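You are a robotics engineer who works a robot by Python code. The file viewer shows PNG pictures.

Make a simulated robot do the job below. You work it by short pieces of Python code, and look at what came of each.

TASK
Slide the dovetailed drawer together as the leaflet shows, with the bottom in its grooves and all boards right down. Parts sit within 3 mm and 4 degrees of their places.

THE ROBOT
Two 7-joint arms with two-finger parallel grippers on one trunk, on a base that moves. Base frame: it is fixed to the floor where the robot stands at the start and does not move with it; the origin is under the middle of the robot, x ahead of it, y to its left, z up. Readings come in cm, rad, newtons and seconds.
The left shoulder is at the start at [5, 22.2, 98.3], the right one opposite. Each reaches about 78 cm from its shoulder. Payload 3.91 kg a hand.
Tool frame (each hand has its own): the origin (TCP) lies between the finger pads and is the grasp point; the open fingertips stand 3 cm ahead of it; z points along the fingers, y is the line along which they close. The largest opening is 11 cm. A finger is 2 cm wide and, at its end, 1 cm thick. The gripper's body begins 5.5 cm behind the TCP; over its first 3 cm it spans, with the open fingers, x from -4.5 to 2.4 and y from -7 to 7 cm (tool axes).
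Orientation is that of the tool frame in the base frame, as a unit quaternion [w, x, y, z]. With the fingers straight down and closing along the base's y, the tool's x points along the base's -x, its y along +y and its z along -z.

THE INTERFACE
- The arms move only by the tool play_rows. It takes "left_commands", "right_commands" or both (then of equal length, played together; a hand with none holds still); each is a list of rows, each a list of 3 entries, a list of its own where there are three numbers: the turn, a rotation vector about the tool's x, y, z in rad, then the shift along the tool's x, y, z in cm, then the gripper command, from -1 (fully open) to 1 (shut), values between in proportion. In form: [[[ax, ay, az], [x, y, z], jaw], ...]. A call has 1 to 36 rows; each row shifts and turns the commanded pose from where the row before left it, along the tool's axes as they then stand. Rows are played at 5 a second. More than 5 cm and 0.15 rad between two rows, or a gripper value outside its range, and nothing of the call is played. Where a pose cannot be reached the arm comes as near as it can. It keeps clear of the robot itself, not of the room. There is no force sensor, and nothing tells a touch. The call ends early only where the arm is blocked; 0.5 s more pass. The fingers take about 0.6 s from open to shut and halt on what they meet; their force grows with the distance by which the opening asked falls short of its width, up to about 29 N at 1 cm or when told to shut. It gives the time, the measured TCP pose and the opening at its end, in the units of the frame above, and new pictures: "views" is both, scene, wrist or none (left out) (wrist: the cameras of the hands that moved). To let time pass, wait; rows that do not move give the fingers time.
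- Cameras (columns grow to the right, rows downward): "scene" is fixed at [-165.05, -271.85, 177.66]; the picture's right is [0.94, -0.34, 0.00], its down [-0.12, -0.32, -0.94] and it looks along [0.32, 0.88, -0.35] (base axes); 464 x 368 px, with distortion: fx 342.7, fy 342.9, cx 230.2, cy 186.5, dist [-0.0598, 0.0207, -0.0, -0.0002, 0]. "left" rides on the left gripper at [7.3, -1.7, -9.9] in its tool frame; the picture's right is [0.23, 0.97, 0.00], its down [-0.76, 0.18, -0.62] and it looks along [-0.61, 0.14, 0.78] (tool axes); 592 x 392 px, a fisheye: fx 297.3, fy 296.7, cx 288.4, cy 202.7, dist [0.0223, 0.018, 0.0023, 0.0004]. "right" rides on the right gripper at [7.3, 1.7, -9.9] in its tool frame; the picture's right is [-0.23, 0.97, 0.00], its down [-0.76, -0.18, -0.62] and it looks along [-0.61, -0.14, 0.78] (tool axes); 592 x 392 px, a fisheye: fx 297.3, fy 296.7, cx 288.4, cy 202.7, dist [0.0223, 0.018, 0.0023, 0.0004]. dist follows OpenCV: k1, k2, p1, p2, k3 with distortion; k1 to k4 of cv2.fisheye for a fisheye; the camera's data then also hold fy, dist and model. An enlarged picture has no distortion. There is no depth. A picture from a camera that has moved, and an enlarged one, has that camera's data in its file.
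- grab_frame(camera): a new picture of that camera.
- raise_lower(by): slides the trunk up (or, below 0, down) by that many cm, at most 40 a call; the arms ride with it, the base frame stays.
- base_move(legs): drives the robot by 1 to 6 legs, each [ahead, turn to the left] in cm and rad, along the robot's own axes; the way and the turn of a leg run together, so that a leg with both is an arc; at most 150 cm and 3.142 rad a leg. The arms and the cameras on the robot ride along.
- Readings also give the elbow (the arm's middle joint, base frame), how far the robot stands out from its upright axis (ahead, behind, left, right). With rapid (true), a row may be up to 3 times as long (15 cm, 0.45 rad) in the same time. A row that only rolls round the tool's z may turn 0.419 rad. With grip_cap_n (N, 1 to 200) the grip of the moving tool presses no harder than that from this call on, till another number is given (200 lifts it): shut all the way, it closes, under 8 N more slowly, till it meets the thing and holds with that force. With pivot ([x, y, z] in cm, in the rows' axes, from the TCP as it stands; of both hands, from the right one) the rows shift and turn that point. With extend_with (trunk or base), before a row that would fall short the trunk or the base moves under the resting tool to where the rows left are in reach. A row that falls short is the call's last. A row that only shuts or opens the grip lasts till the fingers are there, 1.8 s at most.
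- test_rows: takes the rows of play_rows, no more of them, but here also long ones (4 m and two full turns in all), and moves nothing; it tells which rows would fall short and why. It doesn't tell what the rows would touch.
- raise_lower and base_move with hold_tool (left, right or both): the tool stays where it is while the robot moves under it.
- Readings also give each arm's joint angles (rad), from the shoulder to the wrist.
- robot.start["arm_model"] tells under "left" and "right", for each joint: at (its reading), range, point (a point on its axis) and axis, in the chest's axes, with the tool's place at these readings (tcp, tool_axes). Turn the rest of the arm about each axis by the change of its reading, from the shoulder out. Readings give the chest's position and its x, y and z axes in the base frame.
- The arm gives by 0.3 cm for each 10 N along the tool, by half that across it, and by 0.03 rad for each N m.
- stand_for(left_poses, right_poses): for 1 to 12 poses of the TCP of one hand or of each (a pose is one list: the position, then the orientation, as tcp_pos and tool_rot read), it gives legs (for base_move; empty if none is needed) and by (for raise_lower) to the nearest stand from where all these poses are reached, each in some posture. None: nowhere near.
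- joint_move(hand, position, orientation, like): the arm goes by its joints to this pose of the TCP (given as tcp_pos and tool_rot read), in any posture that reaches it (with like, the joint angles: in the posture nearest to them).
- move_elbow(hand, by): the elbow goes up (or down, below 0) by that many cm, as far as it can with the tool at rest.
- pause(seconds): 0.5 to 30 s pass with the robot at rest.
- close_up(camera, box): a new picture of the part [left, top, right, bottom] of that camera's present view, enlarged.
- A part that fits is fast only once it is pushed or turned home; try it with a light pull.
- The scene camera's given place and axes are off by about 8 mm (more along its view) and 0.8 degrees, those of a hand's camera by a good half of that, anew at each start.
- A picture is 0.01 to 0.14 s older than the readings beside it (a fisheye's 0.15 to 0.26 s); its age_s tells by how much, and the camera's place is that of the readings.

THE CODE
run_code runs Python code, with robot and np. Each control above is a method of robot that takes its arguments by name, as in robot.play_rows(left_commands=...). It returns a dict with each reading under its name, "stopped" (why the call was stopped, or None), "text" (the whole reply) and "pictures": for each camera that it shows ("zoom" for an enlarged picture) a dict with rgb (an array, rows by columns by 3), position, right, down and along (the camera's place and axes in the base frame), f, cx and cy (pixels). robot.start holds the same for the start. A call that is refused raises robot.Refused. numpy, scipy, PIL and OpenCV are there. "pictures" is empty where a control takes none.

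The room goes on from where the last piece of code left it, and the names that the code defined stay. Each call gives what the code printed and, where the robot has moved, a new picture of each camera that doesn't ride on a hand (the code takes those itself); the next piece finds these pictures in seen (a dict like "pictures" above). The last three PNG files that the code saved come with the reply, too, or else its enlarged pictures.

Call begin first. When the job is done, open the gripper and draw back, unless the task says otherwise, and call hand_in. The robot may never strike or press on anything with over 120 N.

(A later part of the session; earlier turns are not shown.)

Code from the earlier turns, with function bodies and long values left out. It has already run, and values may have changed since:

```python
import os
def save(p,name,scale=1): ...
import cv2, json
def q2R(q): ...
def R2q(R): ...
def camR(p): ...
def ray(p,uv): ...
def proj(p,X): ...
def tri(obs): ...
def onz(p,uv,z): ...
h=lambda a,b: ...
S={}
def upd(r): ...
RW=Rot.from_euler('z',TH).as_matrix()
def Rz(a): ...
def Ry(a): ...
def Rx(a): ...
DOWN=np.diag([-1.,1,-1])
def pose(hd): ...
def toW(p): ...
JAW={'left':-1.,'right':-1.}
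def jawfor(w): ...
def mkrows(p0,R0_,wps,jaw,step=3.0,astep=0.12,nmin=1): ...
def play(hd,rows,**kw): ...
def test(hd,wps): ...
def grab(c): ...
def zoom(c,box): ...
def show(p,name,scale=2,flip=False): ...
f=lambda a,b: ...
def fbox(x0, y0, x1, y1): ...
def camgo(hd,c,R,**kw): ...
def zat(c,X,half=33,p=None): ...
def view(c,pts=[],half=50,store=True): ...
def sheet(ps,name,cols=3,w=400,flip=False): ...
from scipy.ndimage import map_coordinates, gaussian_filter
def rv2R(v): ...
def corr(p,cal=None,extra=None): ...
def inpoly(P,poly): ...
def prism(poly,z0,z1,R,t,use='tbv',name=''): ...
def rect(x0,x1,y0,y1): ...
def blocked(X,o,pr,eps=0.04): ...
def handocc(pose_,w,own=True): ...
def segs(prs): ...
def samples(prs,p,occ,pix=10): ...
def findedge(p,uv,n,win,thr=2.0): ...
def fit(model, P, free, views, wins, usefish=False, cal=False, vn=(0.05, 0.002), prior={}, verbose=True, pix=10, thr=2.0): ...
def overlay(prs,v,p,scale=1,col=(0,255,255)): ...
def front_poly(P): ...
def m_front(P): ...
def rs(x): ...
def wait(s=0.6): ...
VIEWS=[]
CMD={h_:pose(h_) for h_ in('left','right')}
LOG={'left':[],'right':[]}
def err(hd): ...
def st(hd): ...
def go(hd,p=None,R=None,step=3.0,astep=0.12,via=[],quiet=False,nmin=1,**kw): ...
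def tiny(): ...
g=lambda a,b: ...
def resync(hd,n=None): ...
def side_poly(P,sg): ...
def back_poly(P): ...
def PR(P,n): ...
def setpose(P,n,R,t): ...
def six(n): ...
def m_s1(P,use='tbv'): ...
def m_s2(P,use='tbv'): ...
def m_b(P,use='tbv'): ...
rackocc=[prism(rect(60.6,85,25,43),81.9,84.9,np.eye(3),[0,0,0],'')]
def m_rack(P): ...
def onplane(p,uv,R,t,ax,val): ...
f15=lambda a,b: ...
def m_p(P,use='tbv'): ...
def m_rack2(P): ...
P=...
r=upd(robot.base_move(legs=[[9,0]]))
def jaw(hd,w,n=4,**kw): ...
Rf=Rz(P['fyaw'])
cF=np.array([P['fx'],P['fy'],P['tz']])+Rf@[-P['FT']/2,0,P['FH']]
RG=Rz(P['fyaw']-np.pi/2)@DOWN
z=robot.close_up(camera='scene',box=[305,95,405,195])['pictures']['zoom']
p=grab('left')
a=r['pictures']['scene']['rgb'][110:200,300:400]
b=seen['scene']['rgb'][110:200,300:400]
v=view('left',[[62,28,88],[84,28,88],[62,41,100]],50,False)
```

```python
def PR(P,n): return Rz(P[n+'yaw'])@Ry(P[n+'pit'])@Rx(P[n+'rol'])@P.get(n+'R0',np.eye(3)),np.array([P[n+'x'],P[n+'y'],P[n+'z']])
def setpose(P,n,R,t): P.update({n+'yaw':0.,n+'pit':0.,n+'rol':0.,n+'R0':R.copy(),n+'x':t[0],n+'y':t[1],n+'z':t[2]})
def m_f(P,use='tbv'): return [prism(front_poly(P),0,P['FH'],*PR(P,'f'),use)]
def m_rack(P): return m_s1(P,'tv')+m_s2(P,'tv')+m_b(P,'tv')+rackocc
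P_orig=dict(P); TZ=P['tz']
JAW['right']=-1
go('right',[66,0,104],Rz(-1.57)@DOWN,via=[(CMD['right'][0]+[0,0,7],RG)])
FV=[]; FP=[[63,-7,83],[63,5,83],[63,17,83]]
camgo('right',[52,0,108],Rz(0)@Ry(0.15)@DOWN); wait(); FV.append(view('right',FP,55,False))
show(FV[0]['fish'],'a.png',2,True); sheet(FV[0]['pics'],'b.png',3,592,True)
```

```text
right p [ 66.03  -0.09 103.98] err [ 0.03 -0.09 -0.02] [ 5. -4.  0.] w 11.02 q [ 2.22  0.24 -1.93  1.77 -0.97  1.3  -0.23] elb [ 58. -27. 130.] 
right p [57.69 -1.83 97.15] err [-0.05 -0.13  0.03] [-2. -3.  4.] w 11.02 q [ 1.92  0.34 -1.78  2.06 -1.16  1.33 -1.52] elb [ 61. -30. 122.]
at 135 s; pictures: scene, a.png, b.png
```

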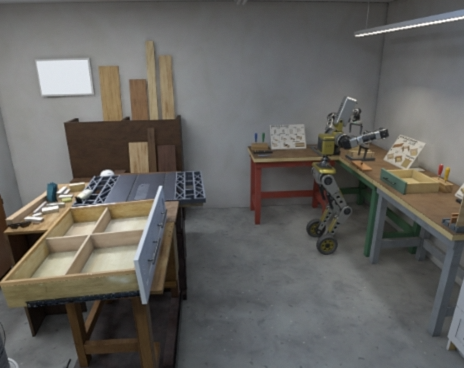

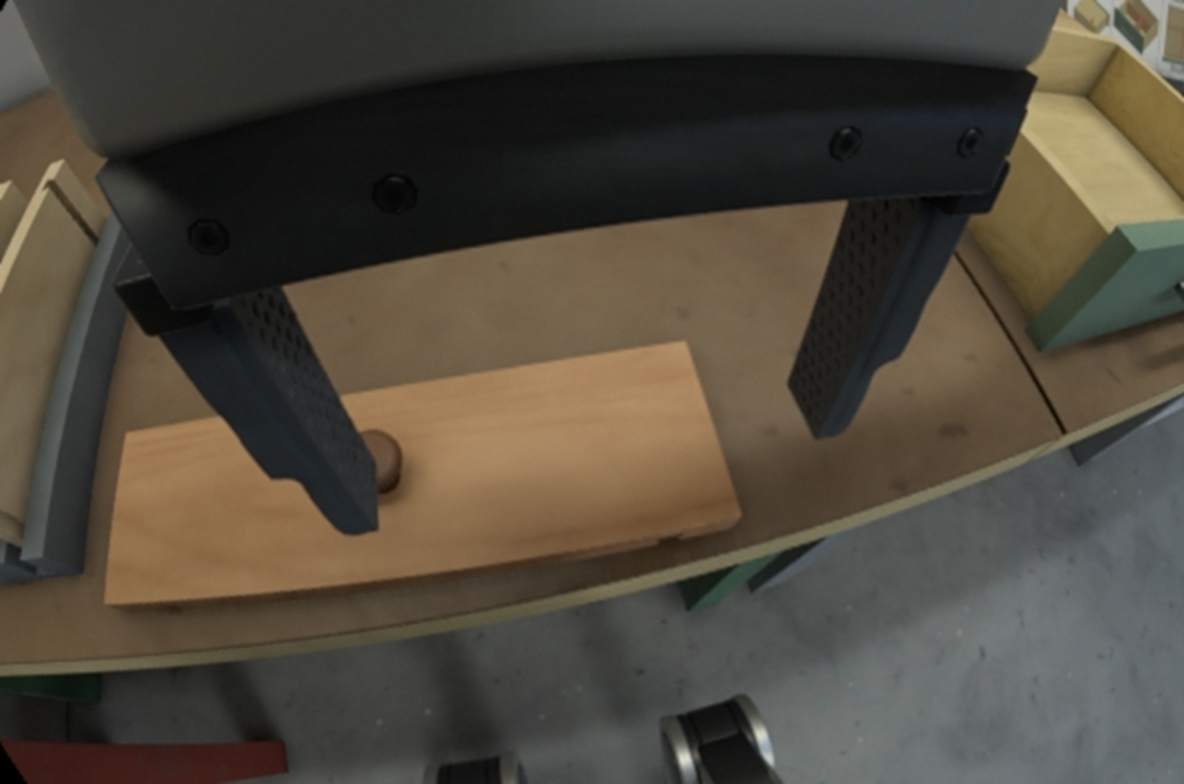

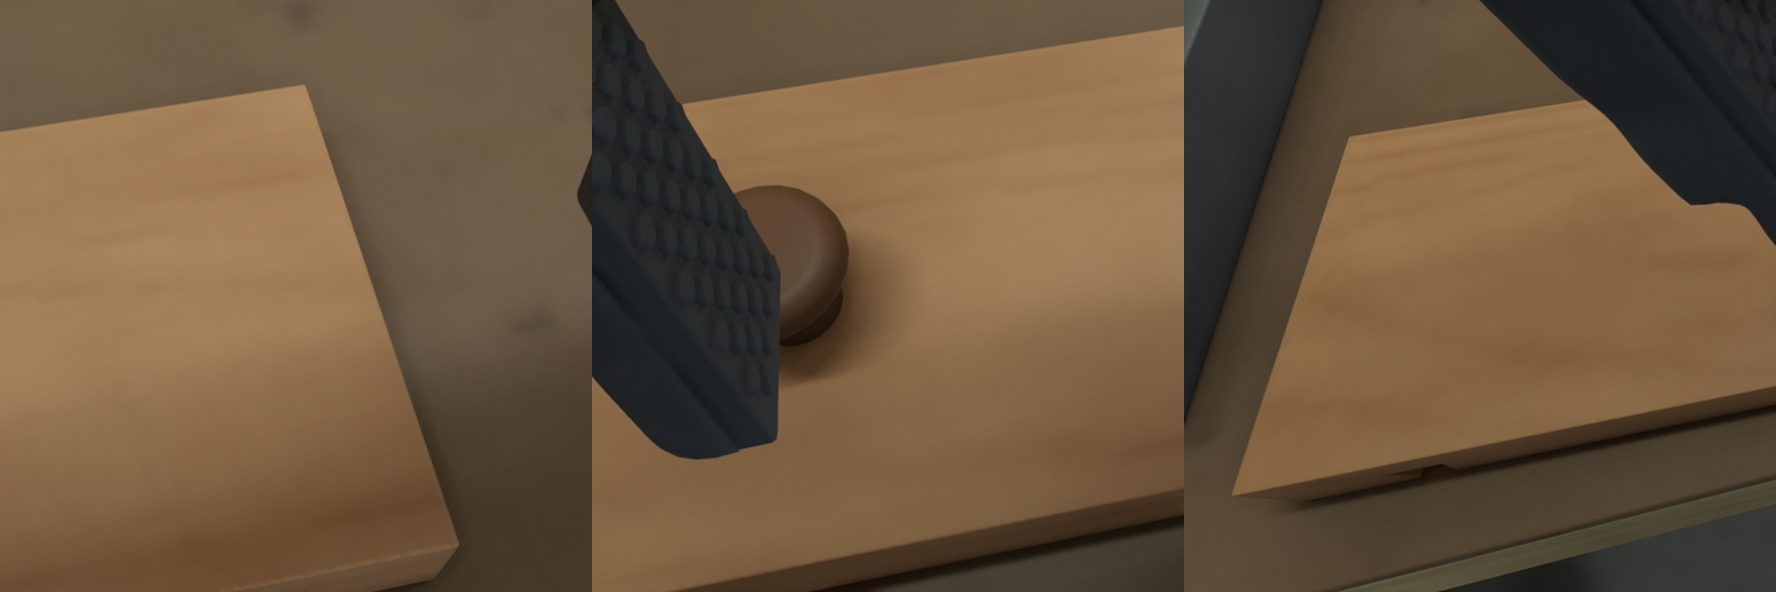

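```python
c=corr(FV[0]['fish']); cs=[onz(c,f(*uv),TZ+P['FT']) for uv in [(686,342),(740,517),(106,603),(126,433)]]; print(np.array(cs))
yaw=np.arctan2(*(cs[2]-cs[1])[[1,0]])-np.pi/2; m=(cs[1]+cs[2])/2
setpose(P,'f',Rz(yaw)@Ry(np.pi/2),[m[0],m[1],TZ])
camgo('right',[64,15,110],Rz(-1.57)@Ry(0.1)@DOWN); wait(); FV.append(view('right',FP,55,False))
P=fit(m_f,P,six('f'),FV,[0.5,0.3,0.15,0.08,0.05],vn=(0.1,0.002),prior={'fpit':.02,'frol':.02}); print(yaw)
def rectify(v,R,t,ax,val,ur,vr,ppc=40,pics=None):
    # image of the plane local[ax]=val; ur=(axis,from,to) across, vr down
    us=np.linspace(ur[1],ur[2],int(abs(ur[2]-ur[1])*ppc)); vs=np.linspace(vr[1],vr[2],int(abs(vr[2]-vr[1])*ppc))
    U,V=np.meshgrid(us,vs); X=np.zeros(U.shape+(3,)); X[...,ax]=val; X[...,ur[0]]=U; X[...,vr[0]]=V; X=X.reshape(-1,3)@R.T+t
    out=np.zeros(U.shape+(3,),np.uint8)
    for p in (pics if pics is not None else [v['fish']]+v['pics']):
        uv=proj(corr(p,None,v.get('ex')),X).reshape(U.shape+(2,)).astype(np.float32); H,W=p['rgb'].shape[:2]
        ok=(uv[...,0]>1)&(uv[...,0]<W-2)&(uv[...,1]>1)&(uv[...,1]<H-2)
        out[ok]=cv2.remap(np.ascontiguousarray(p['rgb']),uv[...,0],uv[...,1],cv2.INTER_CUBIC)[ok]
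    return out
def enh(a):
    g_=a.astype(np.float32).mean(2); g_=gaussian_filter(g_,1.5)/(gaussian_filter(g_,25)+1); return np.repeat(np.clip(128+(g_-1)*1500,0,255).astype(np.uint8)[...,None],3,2)
A=rectify(VIEWS[16],Rz(P_orig['fyaw']),np.array([P_orig['fx'],P_orig['fy'],TZ]),0,-P['FT'],(1,15,-15),(2,9.2,0))
B=rectify(FV[0],*PR(P,'f'),0,-P['FT'],(1,15,-15),(2,9.2,0))
sheet([A,enh(A),B,enh(B)],'a.png',1,1200)
```

```text
[[66.34 -8.64 83.79]
 [57.24 -8.27 83.79]
 [58.24 21.37 83.79]
 [67.26 21.2  83.79]]
right p [62.39  8.7  99.49] err [ 0.09 -0.02  0.07] [1. 1. 0.] w 11.02 q [ 2.14  0.01 -1.91  1.73 -1.01  1.1  -0.05] elb [ 59. -20. 128.] 
n 640 med|r| mm 0.029 inl 1.00 fx=57.895(0.080) fy=6.653(0.081) fz=81.965(0.072) fyaw=0.005(0.001) fpit=-0.000(0.002) frol=0.001(0.002)
-0.03361277118248385
at 139 s; pictures: scene, a.png
```

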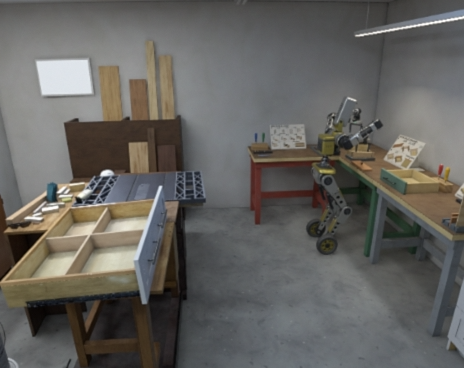

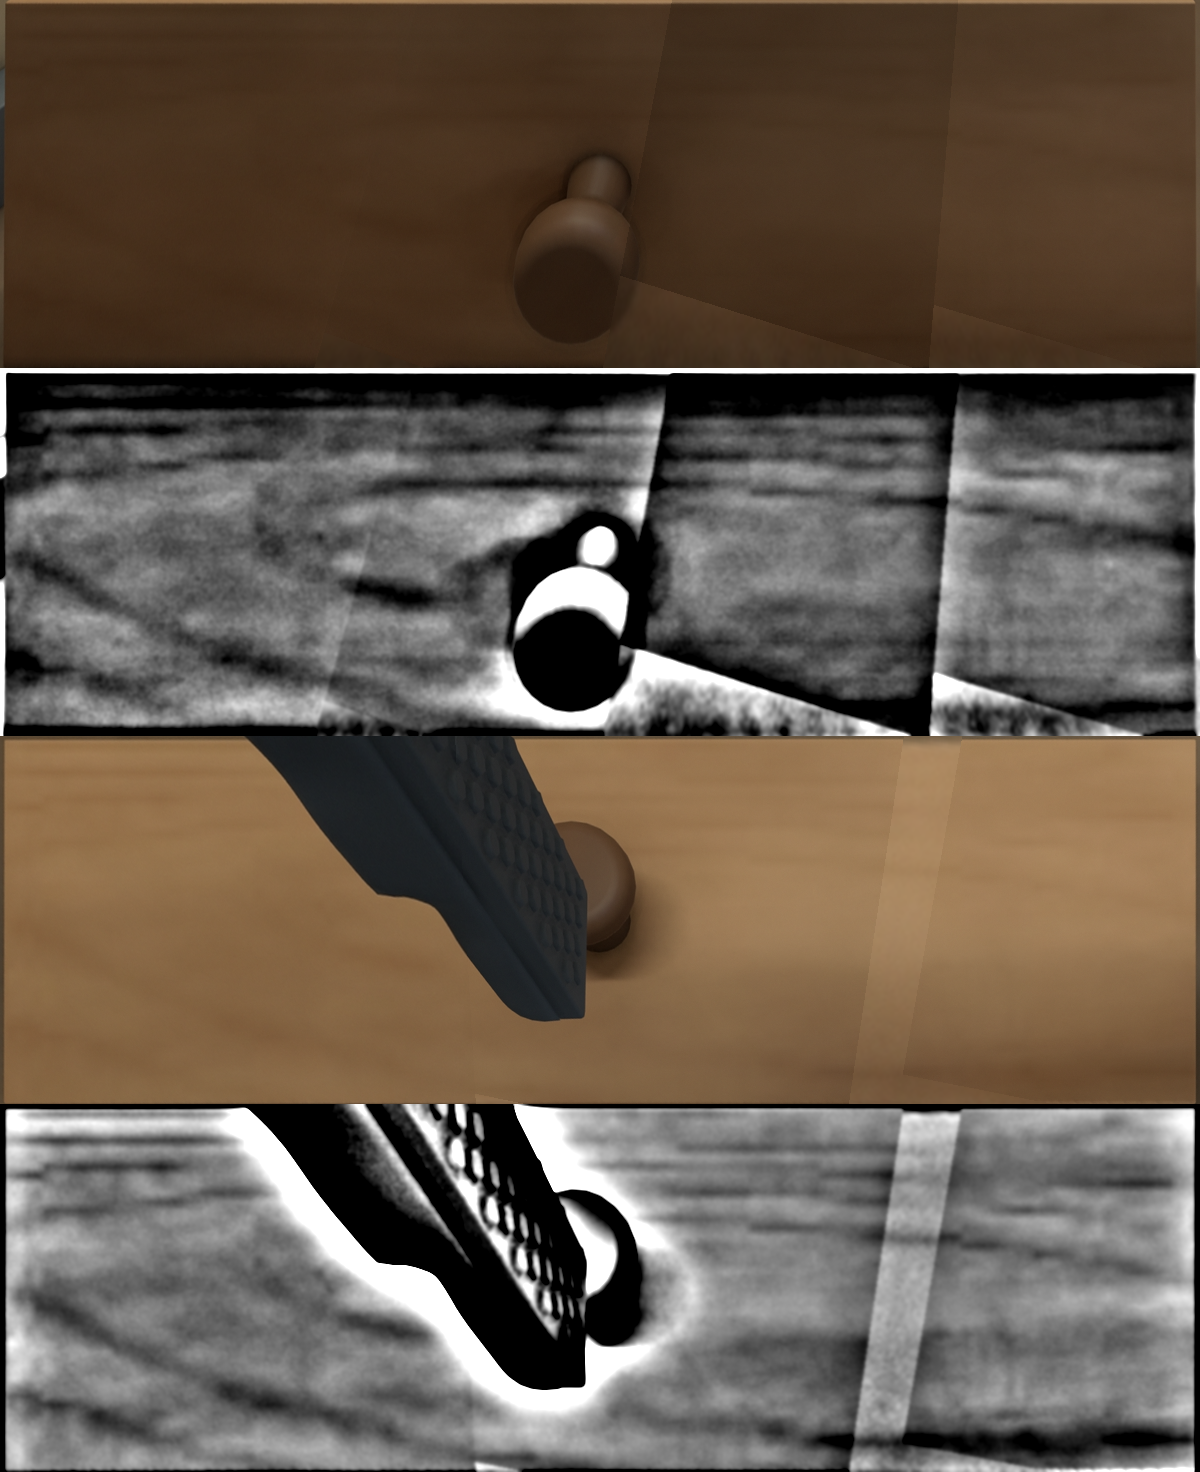

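```python
camgo('right',[52,-28,104],Rz(0.9)@Ry(-0.45)@DOWN,via=[([62,-15,104],Rz(-0.8)@DOWN)])
Rf,tf=PR(P,'f'); cF=tf+Rf@[0,0,P['FH']/2]; yawF=np.arctan2(Rf[1,2],Rf[0,2]); print(cF,yawF)
RG=Rz(yawF+np.pi/2)@DOWN
go('left',[62,12,110],RG); go('left',[62.4,8,100],RG); go('left',[cF[0],cF[1],94],RG); resync('left'); go('left',[cF[0],cF[1],90],RG); wait()
vl=view('left',[cF+[0,12,1],cF+[0,4,1]],60,False); vr=view('right',[cF+[0,0,3]],60,False)
sheet([overlay(m_f(P),vl,vl['fish'],1.5),overlay(m_f(P)+[dict(o,use='tbv') for o in handocc(CMD['left'],11)[:2]],vr,vr['fish'],1.5)],'a.png',2,888,True)
```

```text
right p [ 60.43 -20.76  98.53] err [ 0.33 -0.23  0.27] [1. 9. 4.] w 11.02 q [ 2.03  1.45 -1.89  2.51 -1.49  1.17 -2.98] elb [ 39. -51. 114.] 
[62.46  6.52 81.97] -0.02864977584195874
left p [ 62.02  11.98 110.08] err [ 0.02 -0.02  0.08] [4. 5. 3.] w 11.0 q [ 2.47  0.61 -1.98  2.02 -0.86  1.44 -0.4 ] elb [ 50.  38. 131.] 
left p [ 62.49   8.18 100.22] err [0.09 0.18 0.22] [ 1.  4. -3.] w 11.0 q [ 2.3   0.44 -2.1   2.09 -1.04  1.15 -0.25] elb [ 55.  34. 130.] 
left p [62.31  6.59 94.19] err [-0.15  0.07  0.19] [ 1.  4. -3.] w 11.0 q [ 2.18  0.34 -2.16  2.09 -1.18  1.02 -0.14] elb [ 58.  31. 128.] 
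resync [-0.    0.07  0.14  2.24  2.68 -0.22]
left p [62.35  6.45 89.91] err [-0.11 -0.07 -0.09] [ 1.  4. -3.] w 11.0 q [ 2.1   0.28 -2.25  2.08 -1.29  0.92 -0.08] elb [ 59.  29. 126.]
at 150 s; pictures: scene, a.png
```

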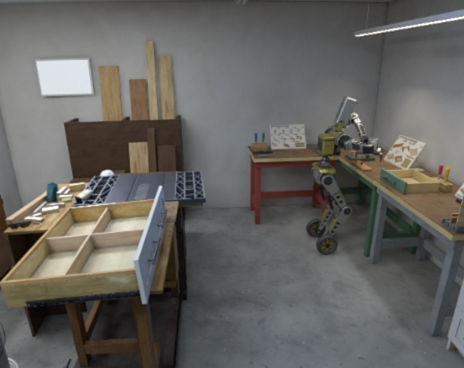

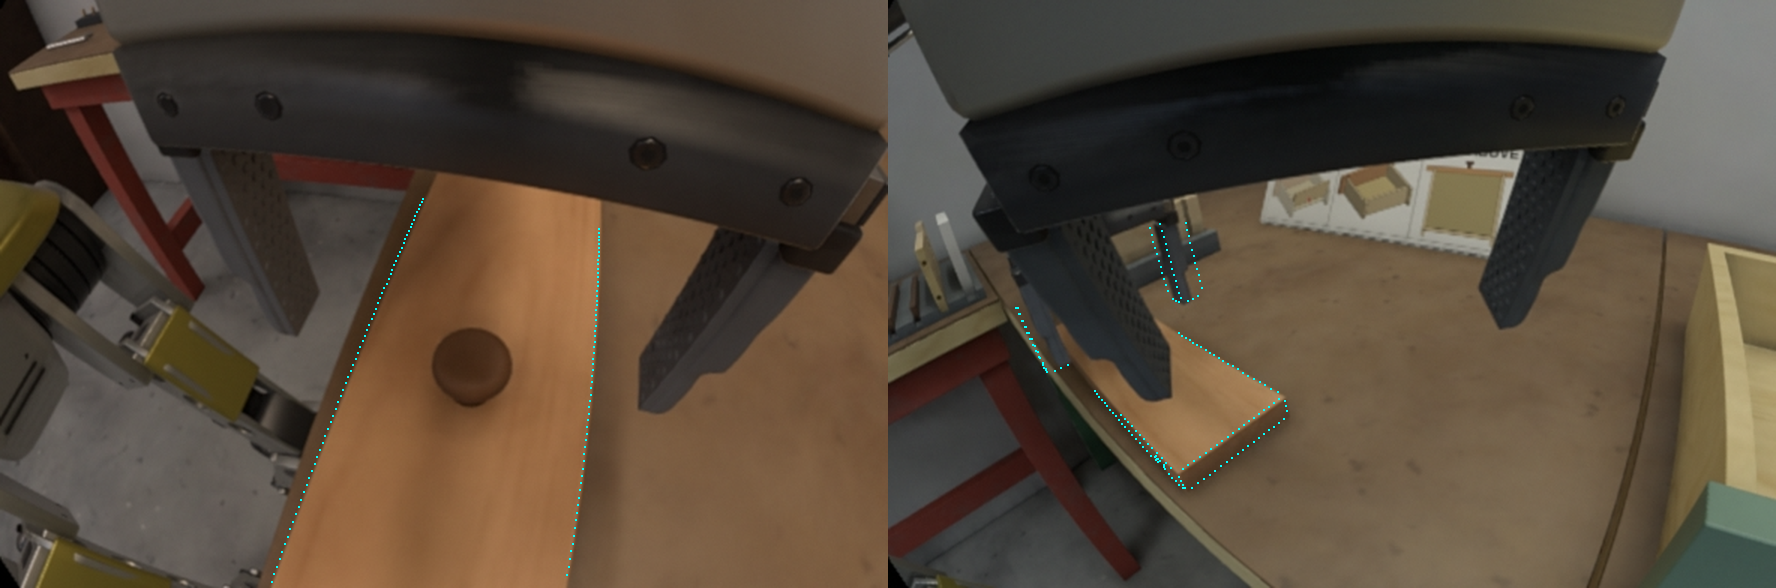

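```python
go('left',[cF[0],cF[1],102],RG); go('right',[62,-24,102],Rz(0.2)@Ry(-0.2)@DOWN)
def drive(legs,**kw):
    r=upd(robot.base_move(legs=legs,**kw)); wait(); print('drive',r['stopped'],RW.T@np.array(S['chest position']),S['robot x, y, heading'],S['chest axes'][0])
    for h_ in CMD: CMD[h_]=pose(h_); LOG[h_]=[]
drive([[-14,0]])
def test(hd,wps):
    p0,R0_=CMD[hd]
    rows=mkrows(p0,R0_,wps,JAW[hd],15,0.5)
    print(robot.test_rows(**{hd+'_commands':rows})['text'])
RH=Ry(-np.pi/2)@Rz(-np.pi/2)@DOWN; print(RH)
test('left',[([cF[0],cF[1],86],RG),([66,0,90],Rz(1.5)@RG),([58.3,0,86],Rz(3.14)@RG)])
test('right',[([46,-15,100],Rz(-1.57)@DOWN),([46,-5,90],RH),([46,0,83],RH),([53.5,0,83],RH),([53.5,0,95],RH),([62,0,100],Rz(-1.57)@DOWN)])
```

```text
left p [ 62.47   6.59 102.07] err [0.01 0.07 0.07] [ 1.  4. -3.] w 11.0 q [ 2.31  0.41 -2.04  2.05 -0.99  1.2  -0.25] elb [ 55.  32. 131.] 
right p [ 62.12 -24.09 102.09] err [ 0.12 -0.09  0.09] [-3.  3. -6.] w 11.02 q [ 2.16  1.25 -1.86  2.37 -1.4   1.51 -2.23] elb [ 44. -50. 118.] 
drive None [ 15.08   0.09 112.54] [14.4, -3.75, -0.268] [0.9643, -0.2648, 0.0]
[[-0.  0.  1.]
 [ 1.  0.  0.]
 [-0.  1. -0.]]
every row is in reach
right hand would fall short: row 5, 6, 7, 8, 9, 10, 11, 14, 15 (row 5: joint 4 at its end (1 is at the shoulder); short by 0.5 cm and 0.052 rad; another posture of the arm reaches the last pose; with extend_with the robot looks for a place from which the rows are in reach)
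at 156 s; pictures: scene
```

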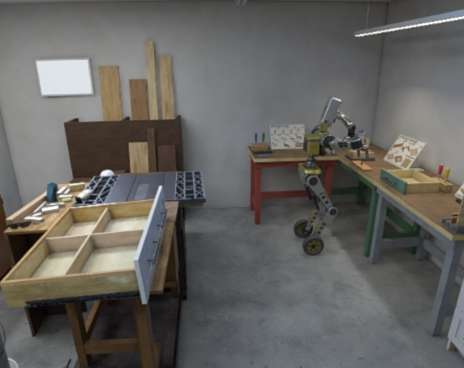

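```python
c=corr(vl['fish']); print([onz(c,f15(*uv),TZ) for uv in [(418,172),(335,365),(262,580)]])
c=corr(FV[0]['fish'],None,FV[0]['ex']); print([onz(c,f(*uv),TZ) for uv in [(0,666),(400,628),(700,560),(1062,436)]])
go('left',[58,6.5,100],RG); go('left',[61,6.5,97],RG); go('left',[cF[0],cF[1],94],RG); resync('left'); go('left',[cF[0],cF[1],90],RG); wait()
vl=view('left',[cF+[0,5,1],cF+[4,0,1],cF+[-4,0,1]],60,False)
Q=fit(m_f,P,['fx','fyaw'],[vl],[0.4,0.2,0.1,0.05],vn=(0.001,0.001)); print(P['fx'],P['fyaw'])
assert abs(Q['fx']-P['fx'])<0.35
go('left',[cF[0],cF[1],TZ+3.35],RG,step=0.8)
jaw('left',0,6)
show(grab('left'),'a.png',1.5,True)
```

```text
[array([56.53, 20.9 , 81.92]), array([56.39,  7.06, 81.92]), array([56.53, -2.43, 81.92])]
[array([55.85, 31.06, 81.92]), array([56.05,  7.01, 81.92]), array([56.32, -6.44, 81.92]), array([ 56.55, -30.36,  81.92])]
left p [ 57.96   6.67 100.01] err [-0.04  0.17  0.01] [ 0.  0. -2.] w 11.0 q [ 2.15  0.33 -2.1   1.7  -1.03  1.24 -0.48] elb [ 44.  30. 128.] 
left p [61.17  6.58 96.86] err [ 0.17  0.08 -0.14] [ 4.  2. -0.] w 11.0 q [ 2.05  0.29 -2.12  1.56 -1.07  1.22 -0.56] elb [ 46.  29. 125.] 
left p [62.51  6.62 93.93] err [ 0.05  0.1  -0.07] [ 4.  2. -2.] w 11.0 q [ 1.98  0.26 -2.14  1.5  -1.11  1.18 -0.58] elb [ 47.  29. 123.] 
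resync [ 0.06  0.12 -0.07  2.69  1.28 -1.22]
left p [62.52  6.43 90.1 ] err [ 0.07 -0.09  0.1 ] [ 4.  2. -2.] w 11.0 q [ 1.91  0.24 -2.17  1.49 -1.16  1.12 -0.55] elb [ 48.  28. 121.] 
n 162 med|r| mm 0.031 inl 1.00 fx=57.929(0.018) fyaw=0.004(0.001)
57.89521341713924 0.004962978297442016
left p [62.61  6.35 85.43] err [ 0.15 -0.17  0.16] [ 3.  0. -2.] w 11.0 q [ 1.83  0.21 -2.23  1.46 -1.2   1.03 -0.55] elb [ 48.  27. 119.] 
left p [62.57  6.34 85.43] err [ 0.11 -0.18  0.16] [ 4.  2. -0.] w 9.2 q [ 1.83  0.21 -2.23  1.46 -1.2   1.03 -0.55] elb [ 48.  27. 119.]
at 164 s; pictures: scene, a.png
```

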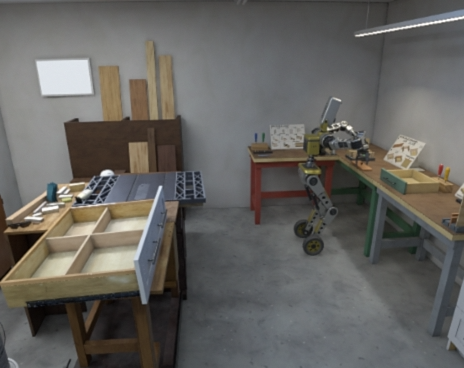

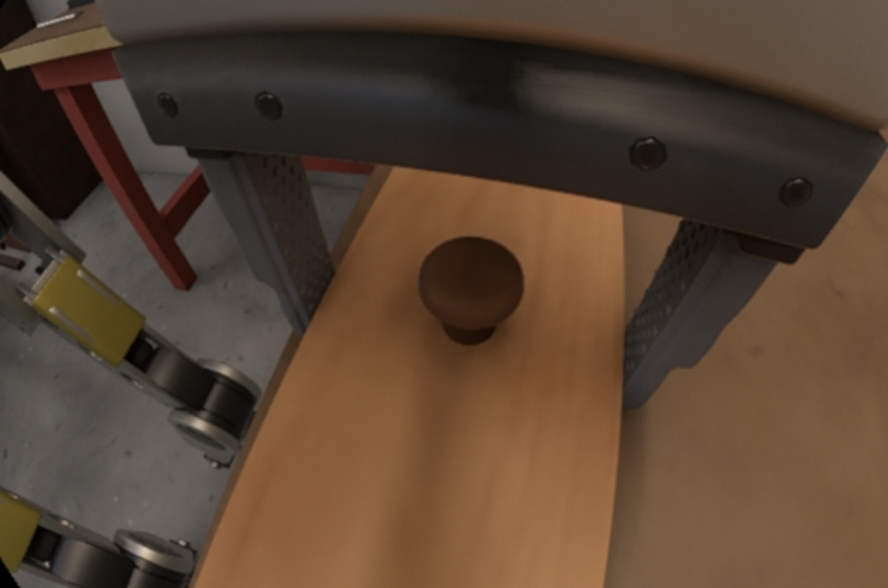

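```python
go('left',[cF[0],cF[1],TZ+5.5],RG,step=0.7)
go('left',[62,0,TZ+6],RG,step=1.5)
RG2=Rz(np.pi*1.5)@DOWN
go('left',[62,0,TZ+6],RG2,via=[([62,0,TZ+6],Rz(np.pi)@DOWN)],astep=0.09)
go('left',[58.0,0,TZ+4.2],RG2,step=1); wait()
vl=view('left',[[58,-8,85],[62,0,85],[54,0,85]],60,False)
setpose(P,'f',Rz(np.pi)@Ry(np.pi/2),[58+4.57,0,TZ+0.85])
vr=view('right',[[58,-13,84]],60,False)
sheet([overlay(m_f(P),vl,vl['fish'],1.5),overlay(m_f(P),vr,vr['fish'],1.5)],'a.png',2,888,True)
```

```text
left p [62.46  6.46 87.41] err [ 0.   -0.06 -0.01] [ 4.  2. -2.] w 9.2 q [ 1.87  0.22 -2.21  1.48 -1.18  1.06 -0.55] elb [ 48.  28. 120.] 
left p [62.12  0.05 88.01] err [0.12 0.05 0.09] [ 4.  2. -0.] w 9.2 q [ 1.84  0.06 -2.15  1.36 -1.15  1.11 -0.49] elb [ 49.  23. 119.] 
left p [62.17 -0.06 87.91] err [ 0.17 -0.06 -0.01] [ 1.  4. -2.] w 9.2 q [ 1.92 -0.   -2.28  1.35 -0.99  1.02  2.62] elb [ 48.  21. 121.] 
left p [58.18 -0.2  86.17] err [ 0.18 -0.2   0.05] [ 1.  4. -2.] w 9.2 q [ 1.95 -0.   -2.32  1.53 -1.04  0.91  2.76] elb [ 48.  21. 122.]
at 176 s; pictures: scene, a.png
```

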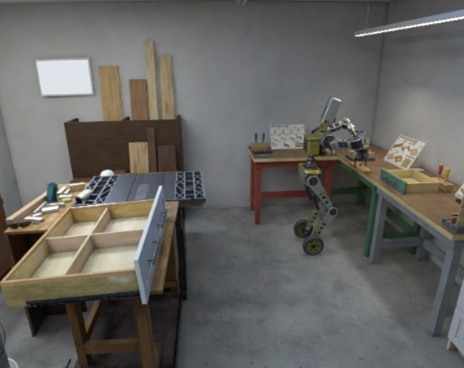

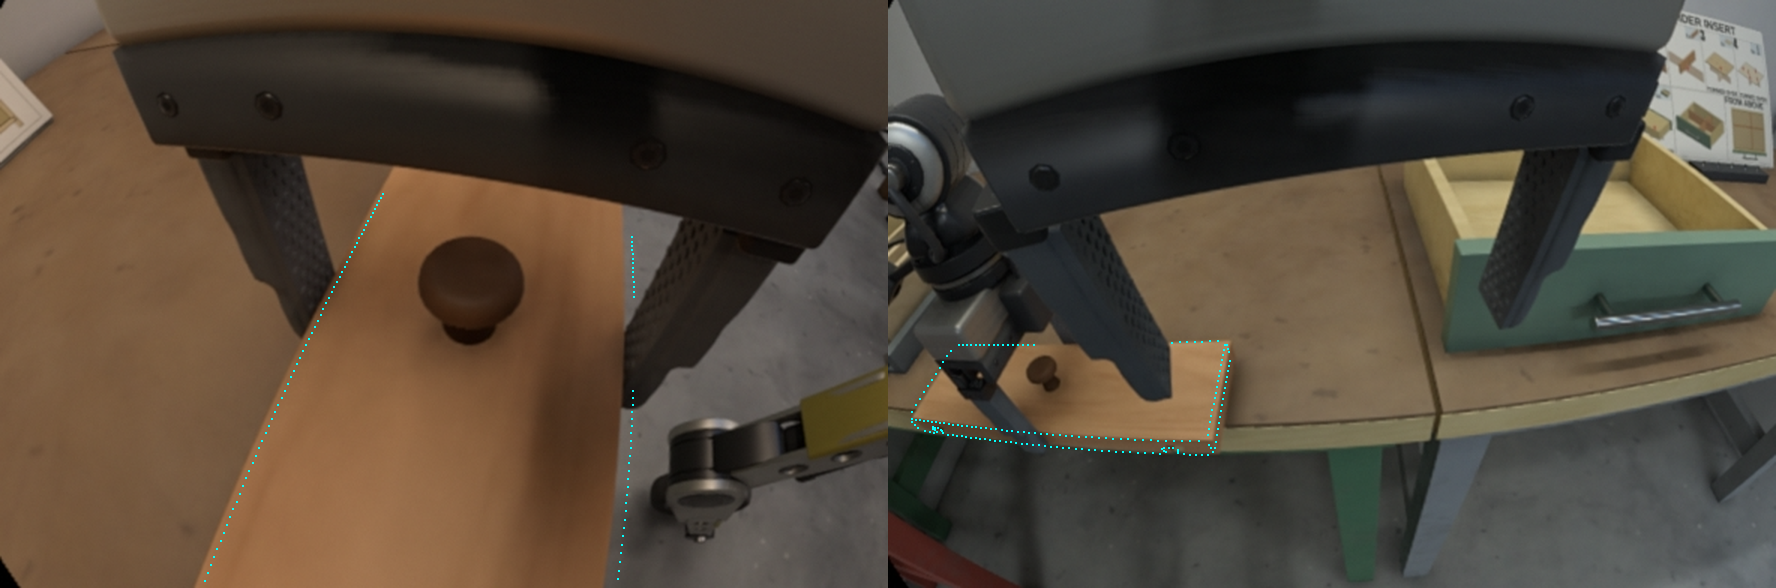

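```python
go('left',[57.9,0,TZ+3.33],RG2,step=0.3)
jaw('left',11,5)
go('left',[57.9,0,95],RG2,step=1.5)
go('left',[56,24,108],Rz(1.0)@DOWN,via=[([56,12,104],Rz(2.9)@DOWN)])
camgo('right',[48,-6,108],DOWN); wait(); FV=[view('right',[[57,-12,83],[57,0,83],[57,12,83]],55,False)]
setpose(P,'f',Rz(np.pi)@Ry(np.pi/2),[58+4.57,0,TZ])
P=fit(m_f,P,['fx','fy','fyaw'],FV,[0.5,0.3,0.15,0.08,0.05],vn=(0.1,0.002))
overlay(m_f(P),FV[0],FV[0]['fish'],1.5).rotate(180).save('a.png')
def bp(p,R): return (RW@np.array(p,float)).tolist()+R2q(RW@R)
print(robot.stand_for(right_poses=[bp([47,0,83],RH),bp([53,0,83],RH),bp([53,0,95],RH)])['text'])
test('right',[([58,-12,100],Rz(-1.57)@DOWN),([56,-8,96],RH),([49,-2,92],RH),([49,0,83],RH),([53,0,83],RH),([53,0,90],RH),([62,0,100],Rz(-1.57)@DOWN)])
```

```text
left p [58.02 -0.01 85.32] err [ 0.12 -0.01  0.07] [-0.  3. -0.] w 9.2 q [ 1.94 -0.01 -2.33  1.53 -1.05  0.89  2.77] elb [ 48.  21. 122.] 
left p [57.97 -0.08 85.31] err [ 0.07 -0.08  0.06] [-0.  3. -0.] w 11.0 q [ 1.94 -0.01 -2.33  1.54 -1.05  0.88  2.77] elb [ 48.  21. 122.] 
left p [58.03 -0.11 95.21] err [ 0.13 -0.11  0.21] [-0.  3. -0.] w 11.0 q [ 2.12  0.06 -2.21  1.57 -0.93  1.07  2.72] elb [ 46.  23. 127.] 
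left p [ 56.16  23.92 108.05] err [ 0.16 -0.08  0.05] [-3.  0.  1.] w 11.0 q [ 2.09  0.92 -1.75  1.82 -1.2   1.72 -1.25] elb [ 37.  45. 122.] 
right p [55.56 -7.92 98.03] err [ 0.26 -0.22 -0.07] [ 1. -4.  2.] w 11.02 q [ 1.94  0.5  -1.86  1.85 -1.28  1.38 -1.86] elb [ 45. -35. 122.] 
n 364 med|r| mm 0.023 inl 0.99 fx=62.637(0.103) fy=-0.272(0.111) fyaw=0.002(0.002)
legs: [[-7.5, 0.0]]
by: -10.0
right hand would fall short: row 9, 10, 11, 12 (row 9: joint 3, 5, 6 at its end (1 is at the shoulder); short by 9.9 cm and 0.035 rad; another posture of the arm reaches the last pose; with extend_with the robot looks for a place from which the rows are in reach)
at 190 s; pictures: scene, a.png
```

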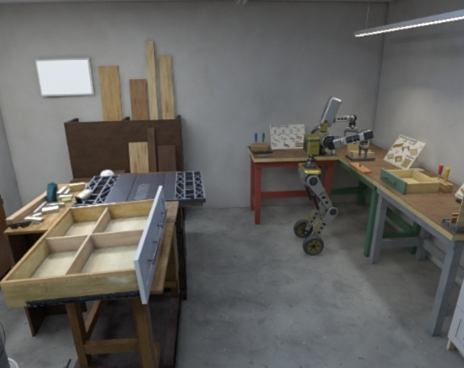

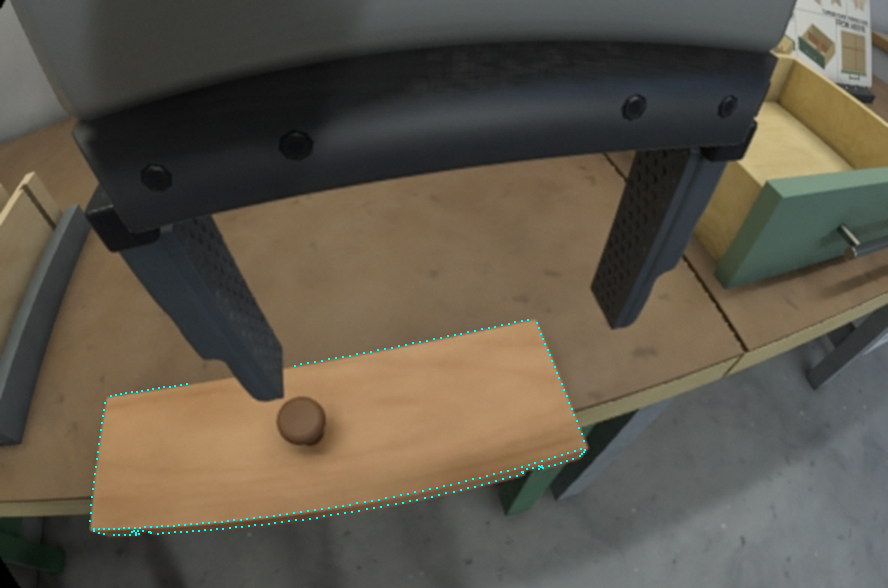

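```python
go('right',[58,-14,106],Rz(-1.57)@DOWN)
drive([[-15,0]])
def trunk(by,**kw):
    r=upd(robot.raise_lower(by=by,**kw)); wait(); print('trunk',r['stopped'],RW.T@np.array(S['chest position']))
    for h_ in CMD: CMD[h_]=pose(h_); LOG[h_]=[]
trunk(-10); st('right'); st('left')
test('right',[([46,-8,96],RH),([46,0,83],RH),([53,0,83],RH),([53,0,92],RH),([53,0,104],Rz(-1.57)@DOWN)])
```

```text
right p [ 58.01 -14.16 105.96] err [ 0.01 -0.16 -0.04] [ 4. -1. -1.] w 11.02 q [ 2.19  0.62 -1.96  1.75 -1.09  1.48 -0.55] elb [ 41. -38. 127.] 
drive None [  0.24   0.04 112.46] [0.23, -0.17, -0.265] [0.9643, -0.2648, 0.0]
trunk None [  0.29  -0.   102.5 ]
right p [ 43.28 -14.16  95.79] err [0. 0. 0.] [0. 0. 0.] w 11.02 q [ 2.19  0.62 -1.96  1.75 -1.09  1.48 -0.56] elb [ 27. -38. 117.] 
left p [41.34 23.72 98.06] err [0. 0. 0.] [0. 0. 0.] w 11.0 q [ 2.09  0.92 -1.75  1.82 -1.21  1.72 -1.24] elb [ 22.  44. 112.] 
every row is in reach
at 198 s; pictures: scene
```

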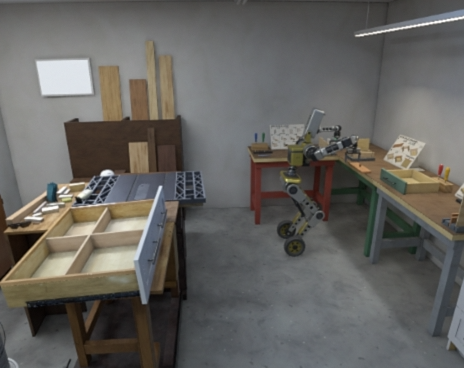

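```python
JAW['right']=jawfor(4.2)
go('right',[45,-8,96],RH); go('right',[45,-2,88],RH); go('right',[45,-0.3,TZ+0.95],RH); go('right',[47,-0.3,TZ+0.95],RH); resync('right')
go('right',[49,-0.3,TZ+0.95],RH,step=1); wait()
vr=view('right',[[53.5,0,83],[53.5,-10,83],[53.5,7,83]],55,False)
camgo('left',[44,22,102],Rz(-0.5)@Ry(-0.1)@DOWN); wait(); vl=view('left',[[53,0,83]],45,False)
fing=lambda hd:[dict(o,use='tbv') for o in handocc(CMD[hd],S[hd+'_width'])[:2]]
sheet([overlay(m_f(P),vr,vr['fish'],1.5),overlay(m_f(P)+fing('right'),vl,vl['fish'],1.5)],'a.png',2,888,True)
Q=fit(m_f,P,['fx','fy','fz','fyaw'],[vr],[0.5,0.3,0.15,0.08,0.05],vn=(0.001,0.001))
```

```text
right p [45.01 -7.96 96.24] err [0.01 0.04 0.24] [2. 0. 2.] w 4.15 q [ 2.16  0.21 -2.36  2.37 -2.86  1.8   0.88] elb [ 31. -27. 117.] 
right p [44.93 -2.16 87.92] err [-0.07 -0.16 -0.08] [5. 2. 1.] w 4.15 q [ 1.97 -0.17 -2.46  2.12 -2.74  1.87  1.09] elb [ 33. -16. 112.] 
right p [45.   -0.5  83.06] err [-0.   -0.2   0.19] [5. 2. 1.] w 4.15 q [ 1.81 -0.26 -2.52  1.97 -2.77  1.9   1.12] elb [ 33. -14. 108.] 
right p [46.91 -0.49 82.99] err [-0.09 -0.19  0.12] [5. 2. 1.] w 4.15 q [ 1.82 -0.24 -2.54  1.92 -2.79  1.83  1.11] elb [ 34. -14. 108.] 
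resync [-0.04 -0.13  0.12  4.11  1.33  1.39]
right p [48.96 -0.36 82.91] err [-0.04 -0.06  0.04] [ 3.  1. -1.] w 4.15 q [ 1.82 -0.23 -2.55  1.86 -2.8   1.76  1.09] elb [ 33. -14. 108.] 
left p [52.1  19.65 92.87] err [ 0.05  0.11 -0.01] [ 0.  2. -8.] w 11.0 q [ 1.84  0.67 -1.68  1.46 -1.39  1.56 -2.87] elb [ 29.  40. 109.] 
n 443 med|r| mm 0.039 inl 0.99 fx=62.857(0.028) fy=0.162(0.329) fz=82.092(0.011) fyaw=-0.007(0.005)
at 209 s; pictures: scene, a.png
```

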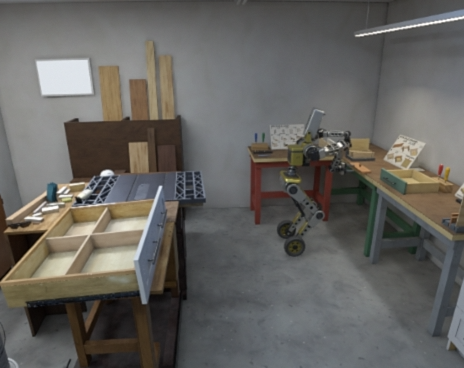

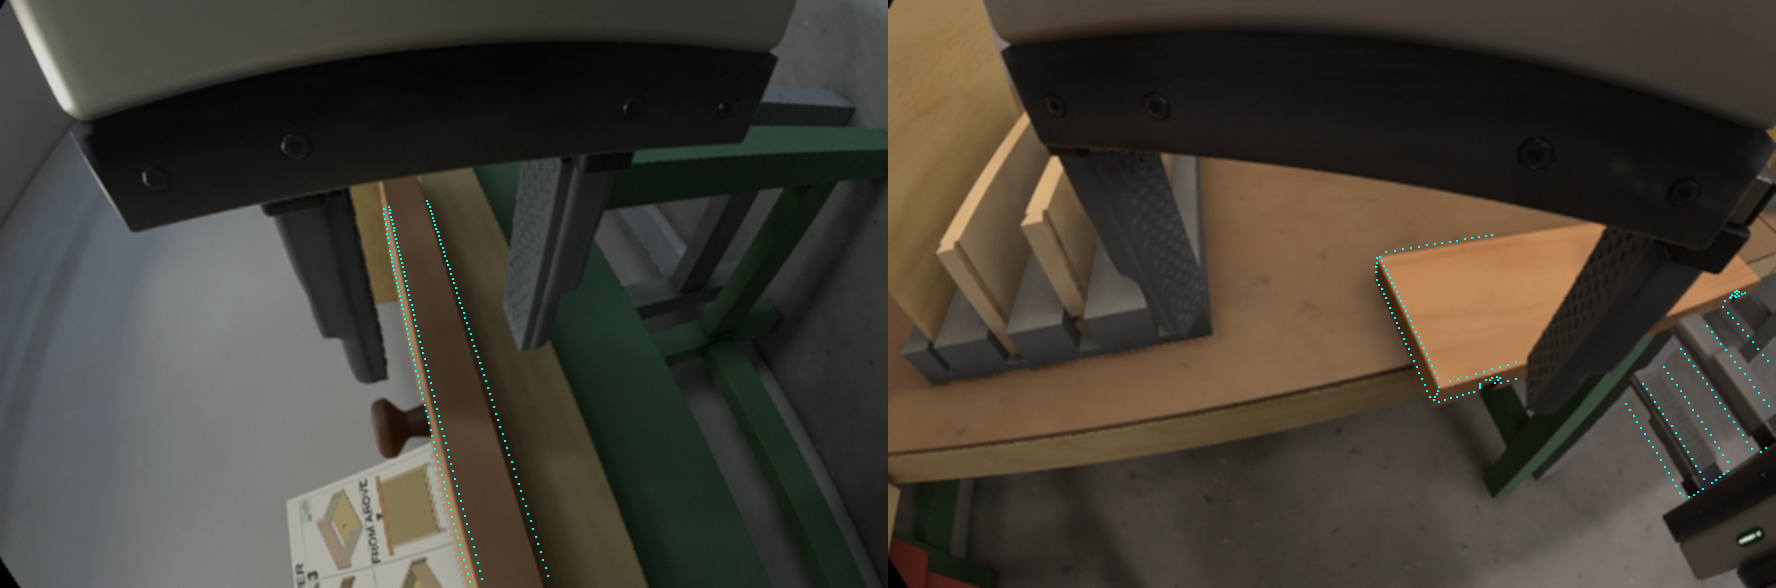

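```python
go('left',[44,30,106],Rz(0.3)@DOWN)
go('right',[52.9,-0.25,82.97],RH,step=0.7)
jaw('right',0,5)
go('right',[52.9,-0.25,85],RH,step=0.5); wait()
show(grab('right'),'a.png',1.5,True)
```

```text
left p [ 44.01  30.16 106.04] err [0.01 0.16 0.04] [0. 0. 3.] w 11.0 q [ 2.26  0.89 -1.81  1.5  -1.16  1.9  -2.22] elb [ 21.  44. 115.] 
right p [52.96 -0.19 82.95] err [ 0.06  0.06 -0.02] [2. 2. 2.] w 4.15 q [ 1.82 -0.21 -2.57  1.74 -2.83  1.63  1.06] elb [ 34. -15. 108.] 
right p [52.98 -0.19 82.93] err [ 0.08  0.06 -0.04] [1. 1. 1.] w 1.86 q [ 1.82 -0.21 -2.57  1.74 -2.83  1.63  1.06] elb [ 34. -15. 108.] 
right p [53.18 -0.18 85.06] err [0.28 0.07 0.06] [3. 3. 1.] w 1.86 q [ 1.88 -0.19 -2.54  1.78 -2.81  1.62  1.04] elb [ 33. -15. 110.]
at 216 s; pictures: scene, a.png
```

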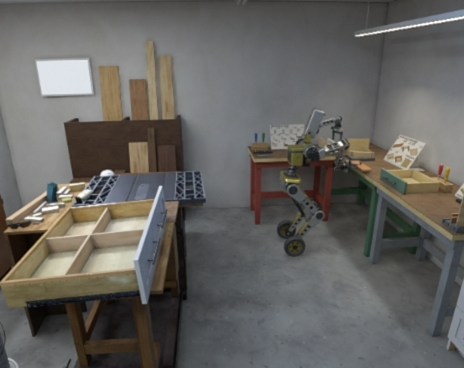

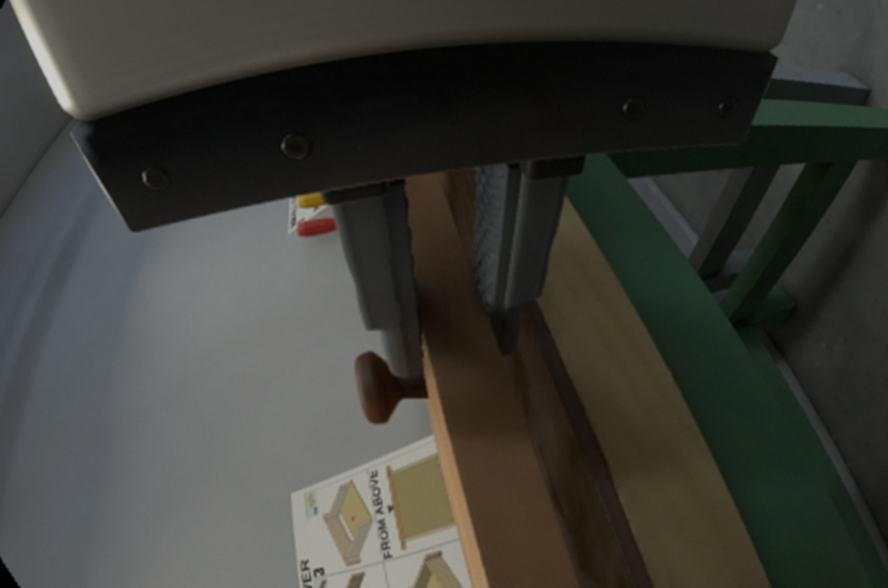

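```python
RD=Rz(-np.pi/2)@DOWN
go('right',[52,-0.25,93],RH,step=1.2)
go('right',[52,-0.25,98],RD,astep=0.07,step=1)
wait(); show(grab('right'),'a.png',1.5,True)
trunk(8)
drive([[29,0]]); st('right'); st('left')
```

```text
right p [51.93 -0.1  92.82] err [-0.07  0.15 -0.18] [0. 5. 1.] w 1.86 q [ 2.1  -0.1  -2.41  1.93 -2.72  1.58  0.95] elb [ 32. -18. 116.] 
right p [52.01 -0.16 97.99] err [ 0.01  0.09 -0.01] [ 4. -1.  1.] w 1.86 q [ 2.03  0.04 -1.88  0.99 -1.03  1.6  -0.69] elb [ 32. -21. 115.] 
trunk None [  0.35  -0.03 110.47]
drive None [ 29.39   0.07 110.43] [28.46, -7.64, -0.268] [0.9639, -0.2662, -0.0003]
right p [ 81.17  -0.04 106.03] err [0. 0. 0.] [0. 0. 0.] w 1.86 q [ 2.05  0.04 -1.92  0.98 -1.    1.58 -0.7 ] elb [ 61. -21. 123.] 
left p [ 73.23  30.28 114.13] err [0. 0. 0.] [0. 0. 0.] w 11.0 q [ 2.27  0.89 -1.83  1.49 -1.15  1.89 -2.23] elb [ 50.  44. 123.]
at 228 s; pictures: scene, a.png
```

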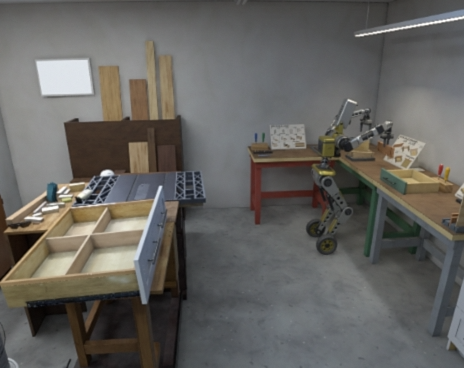

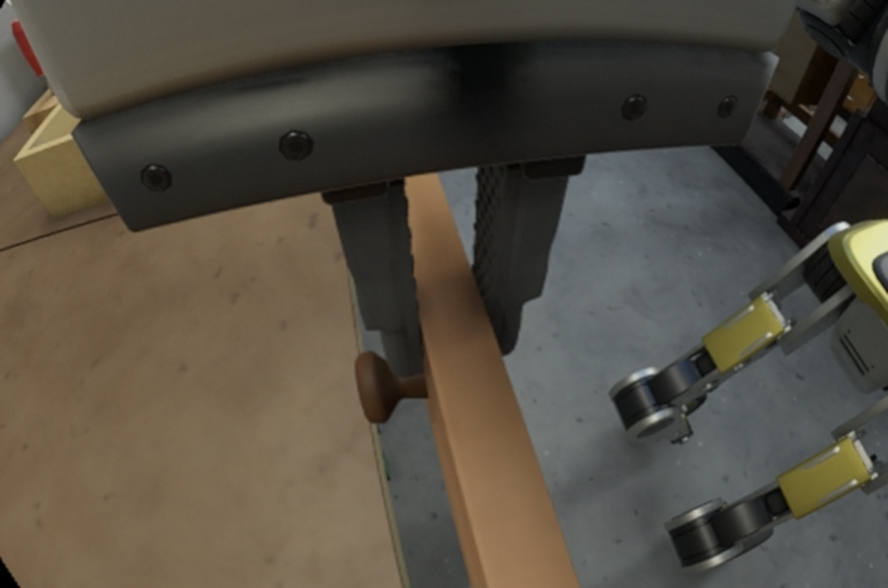

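```python
go('right',[80.9,0,102],RD,step=1.5);go('right',[80.9,0,98],RD,step=1.5); go('right',[80.9,0,95],RD,step=1.5); resync('right'); go('right',[80.9,0,93],RD,step=1)
go('left',[62,22,110],DOWN); camgo('left',[54,10,106],Rz(-0.25)@Ry(-0.35)@DOWN); wait()
vl=view('left',[[80,-12,87],[80,0,87],[80,12,87]],50,False); vl['occ']=handocc(CMD['right'],1.9,False)
setpose(P,'f',Rz(np.pi),[79.97,0,93-0.55-9.15])
P=fit(m_f,P,six('f'),[vl],[0.6,0.4,0.2,0.1,0.05],vn=(0.05,0.001),prior={'fyaw':.02,'fpit':.02,'frol':.02,'fx':.3})
overlay(m_f(P),vl,vl['fish'],1.5).rotate(180).save('a.png'); sheet([overlay(m_f(P),vl,p) for p in vl['pics'][::-1]],'b.png',3,592,True)
```

```text
right p [ 80.77  -0.01 102.01] err [-0.13 -0.01  0.01] [ 3. -2.  1.] w 1.86 q [ 2.    0.07 -1.94  1.09 -1.04  1.49 -0.64] elb [ 62. -22. 122.] 
right p [80.93  0.05 97.92] err [ 0.03  0.05 -0.08] [ 4. -1. -2.] w 1.86 q [ 1.94  0.08 -1.96  1.13 -1.08  1.42 -0.62] elb [ 63. -22. 120.] 
right p [80.81  0.14 94.99] err [-0.09  0.14 -0.01] [ 3. -2.  1.] w 1.86 q [ 1.89  0.07 -1.98  1.15 -1.11  1.36 -0.6 ] elb [ 63. -22. 119.] 
resync [-0.07  0.06 -0.03  3.59 -1.88  0.27]
right p [81.    0.04 92.96] err [ 0.1   0.04 -0.04] [ 3. -2. -2.] w 1.86 q [ 1.86  0.08 -2.    1.16 -1.14  1.33 -0.6 ] elb [ 63. -22. 118.] 
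left p [ 61.97  21.88 109.79] err [-0.03 -0.12 -0.21] [ 2. -2.  6.] w 11.0 q [ 2.31  0.99 -1.74  2.08 -1.01  1.77 -2.03] elb [ 48.  46. 122.] 
left p [64.34  9.1  99.06] err [-0.02 -0.01 -0.14] [ 3.  2. -2.] w 11.0 q [ 2.1   0.65 -1.83  2.32 -1.56  1.28 -1.74] elb [ 56.  39. 123.] 
n 397 med|r| mm 0.021 inl 0.99 fx=79.968(0.059) fy=-0.135(0.060) fz=83.100(0.060) fyaw=-0.001(0.002) fpit=-0.012(0.002) frol=0.008(0.001)
at 237 s; pictures: scene, a.png, b.png
```

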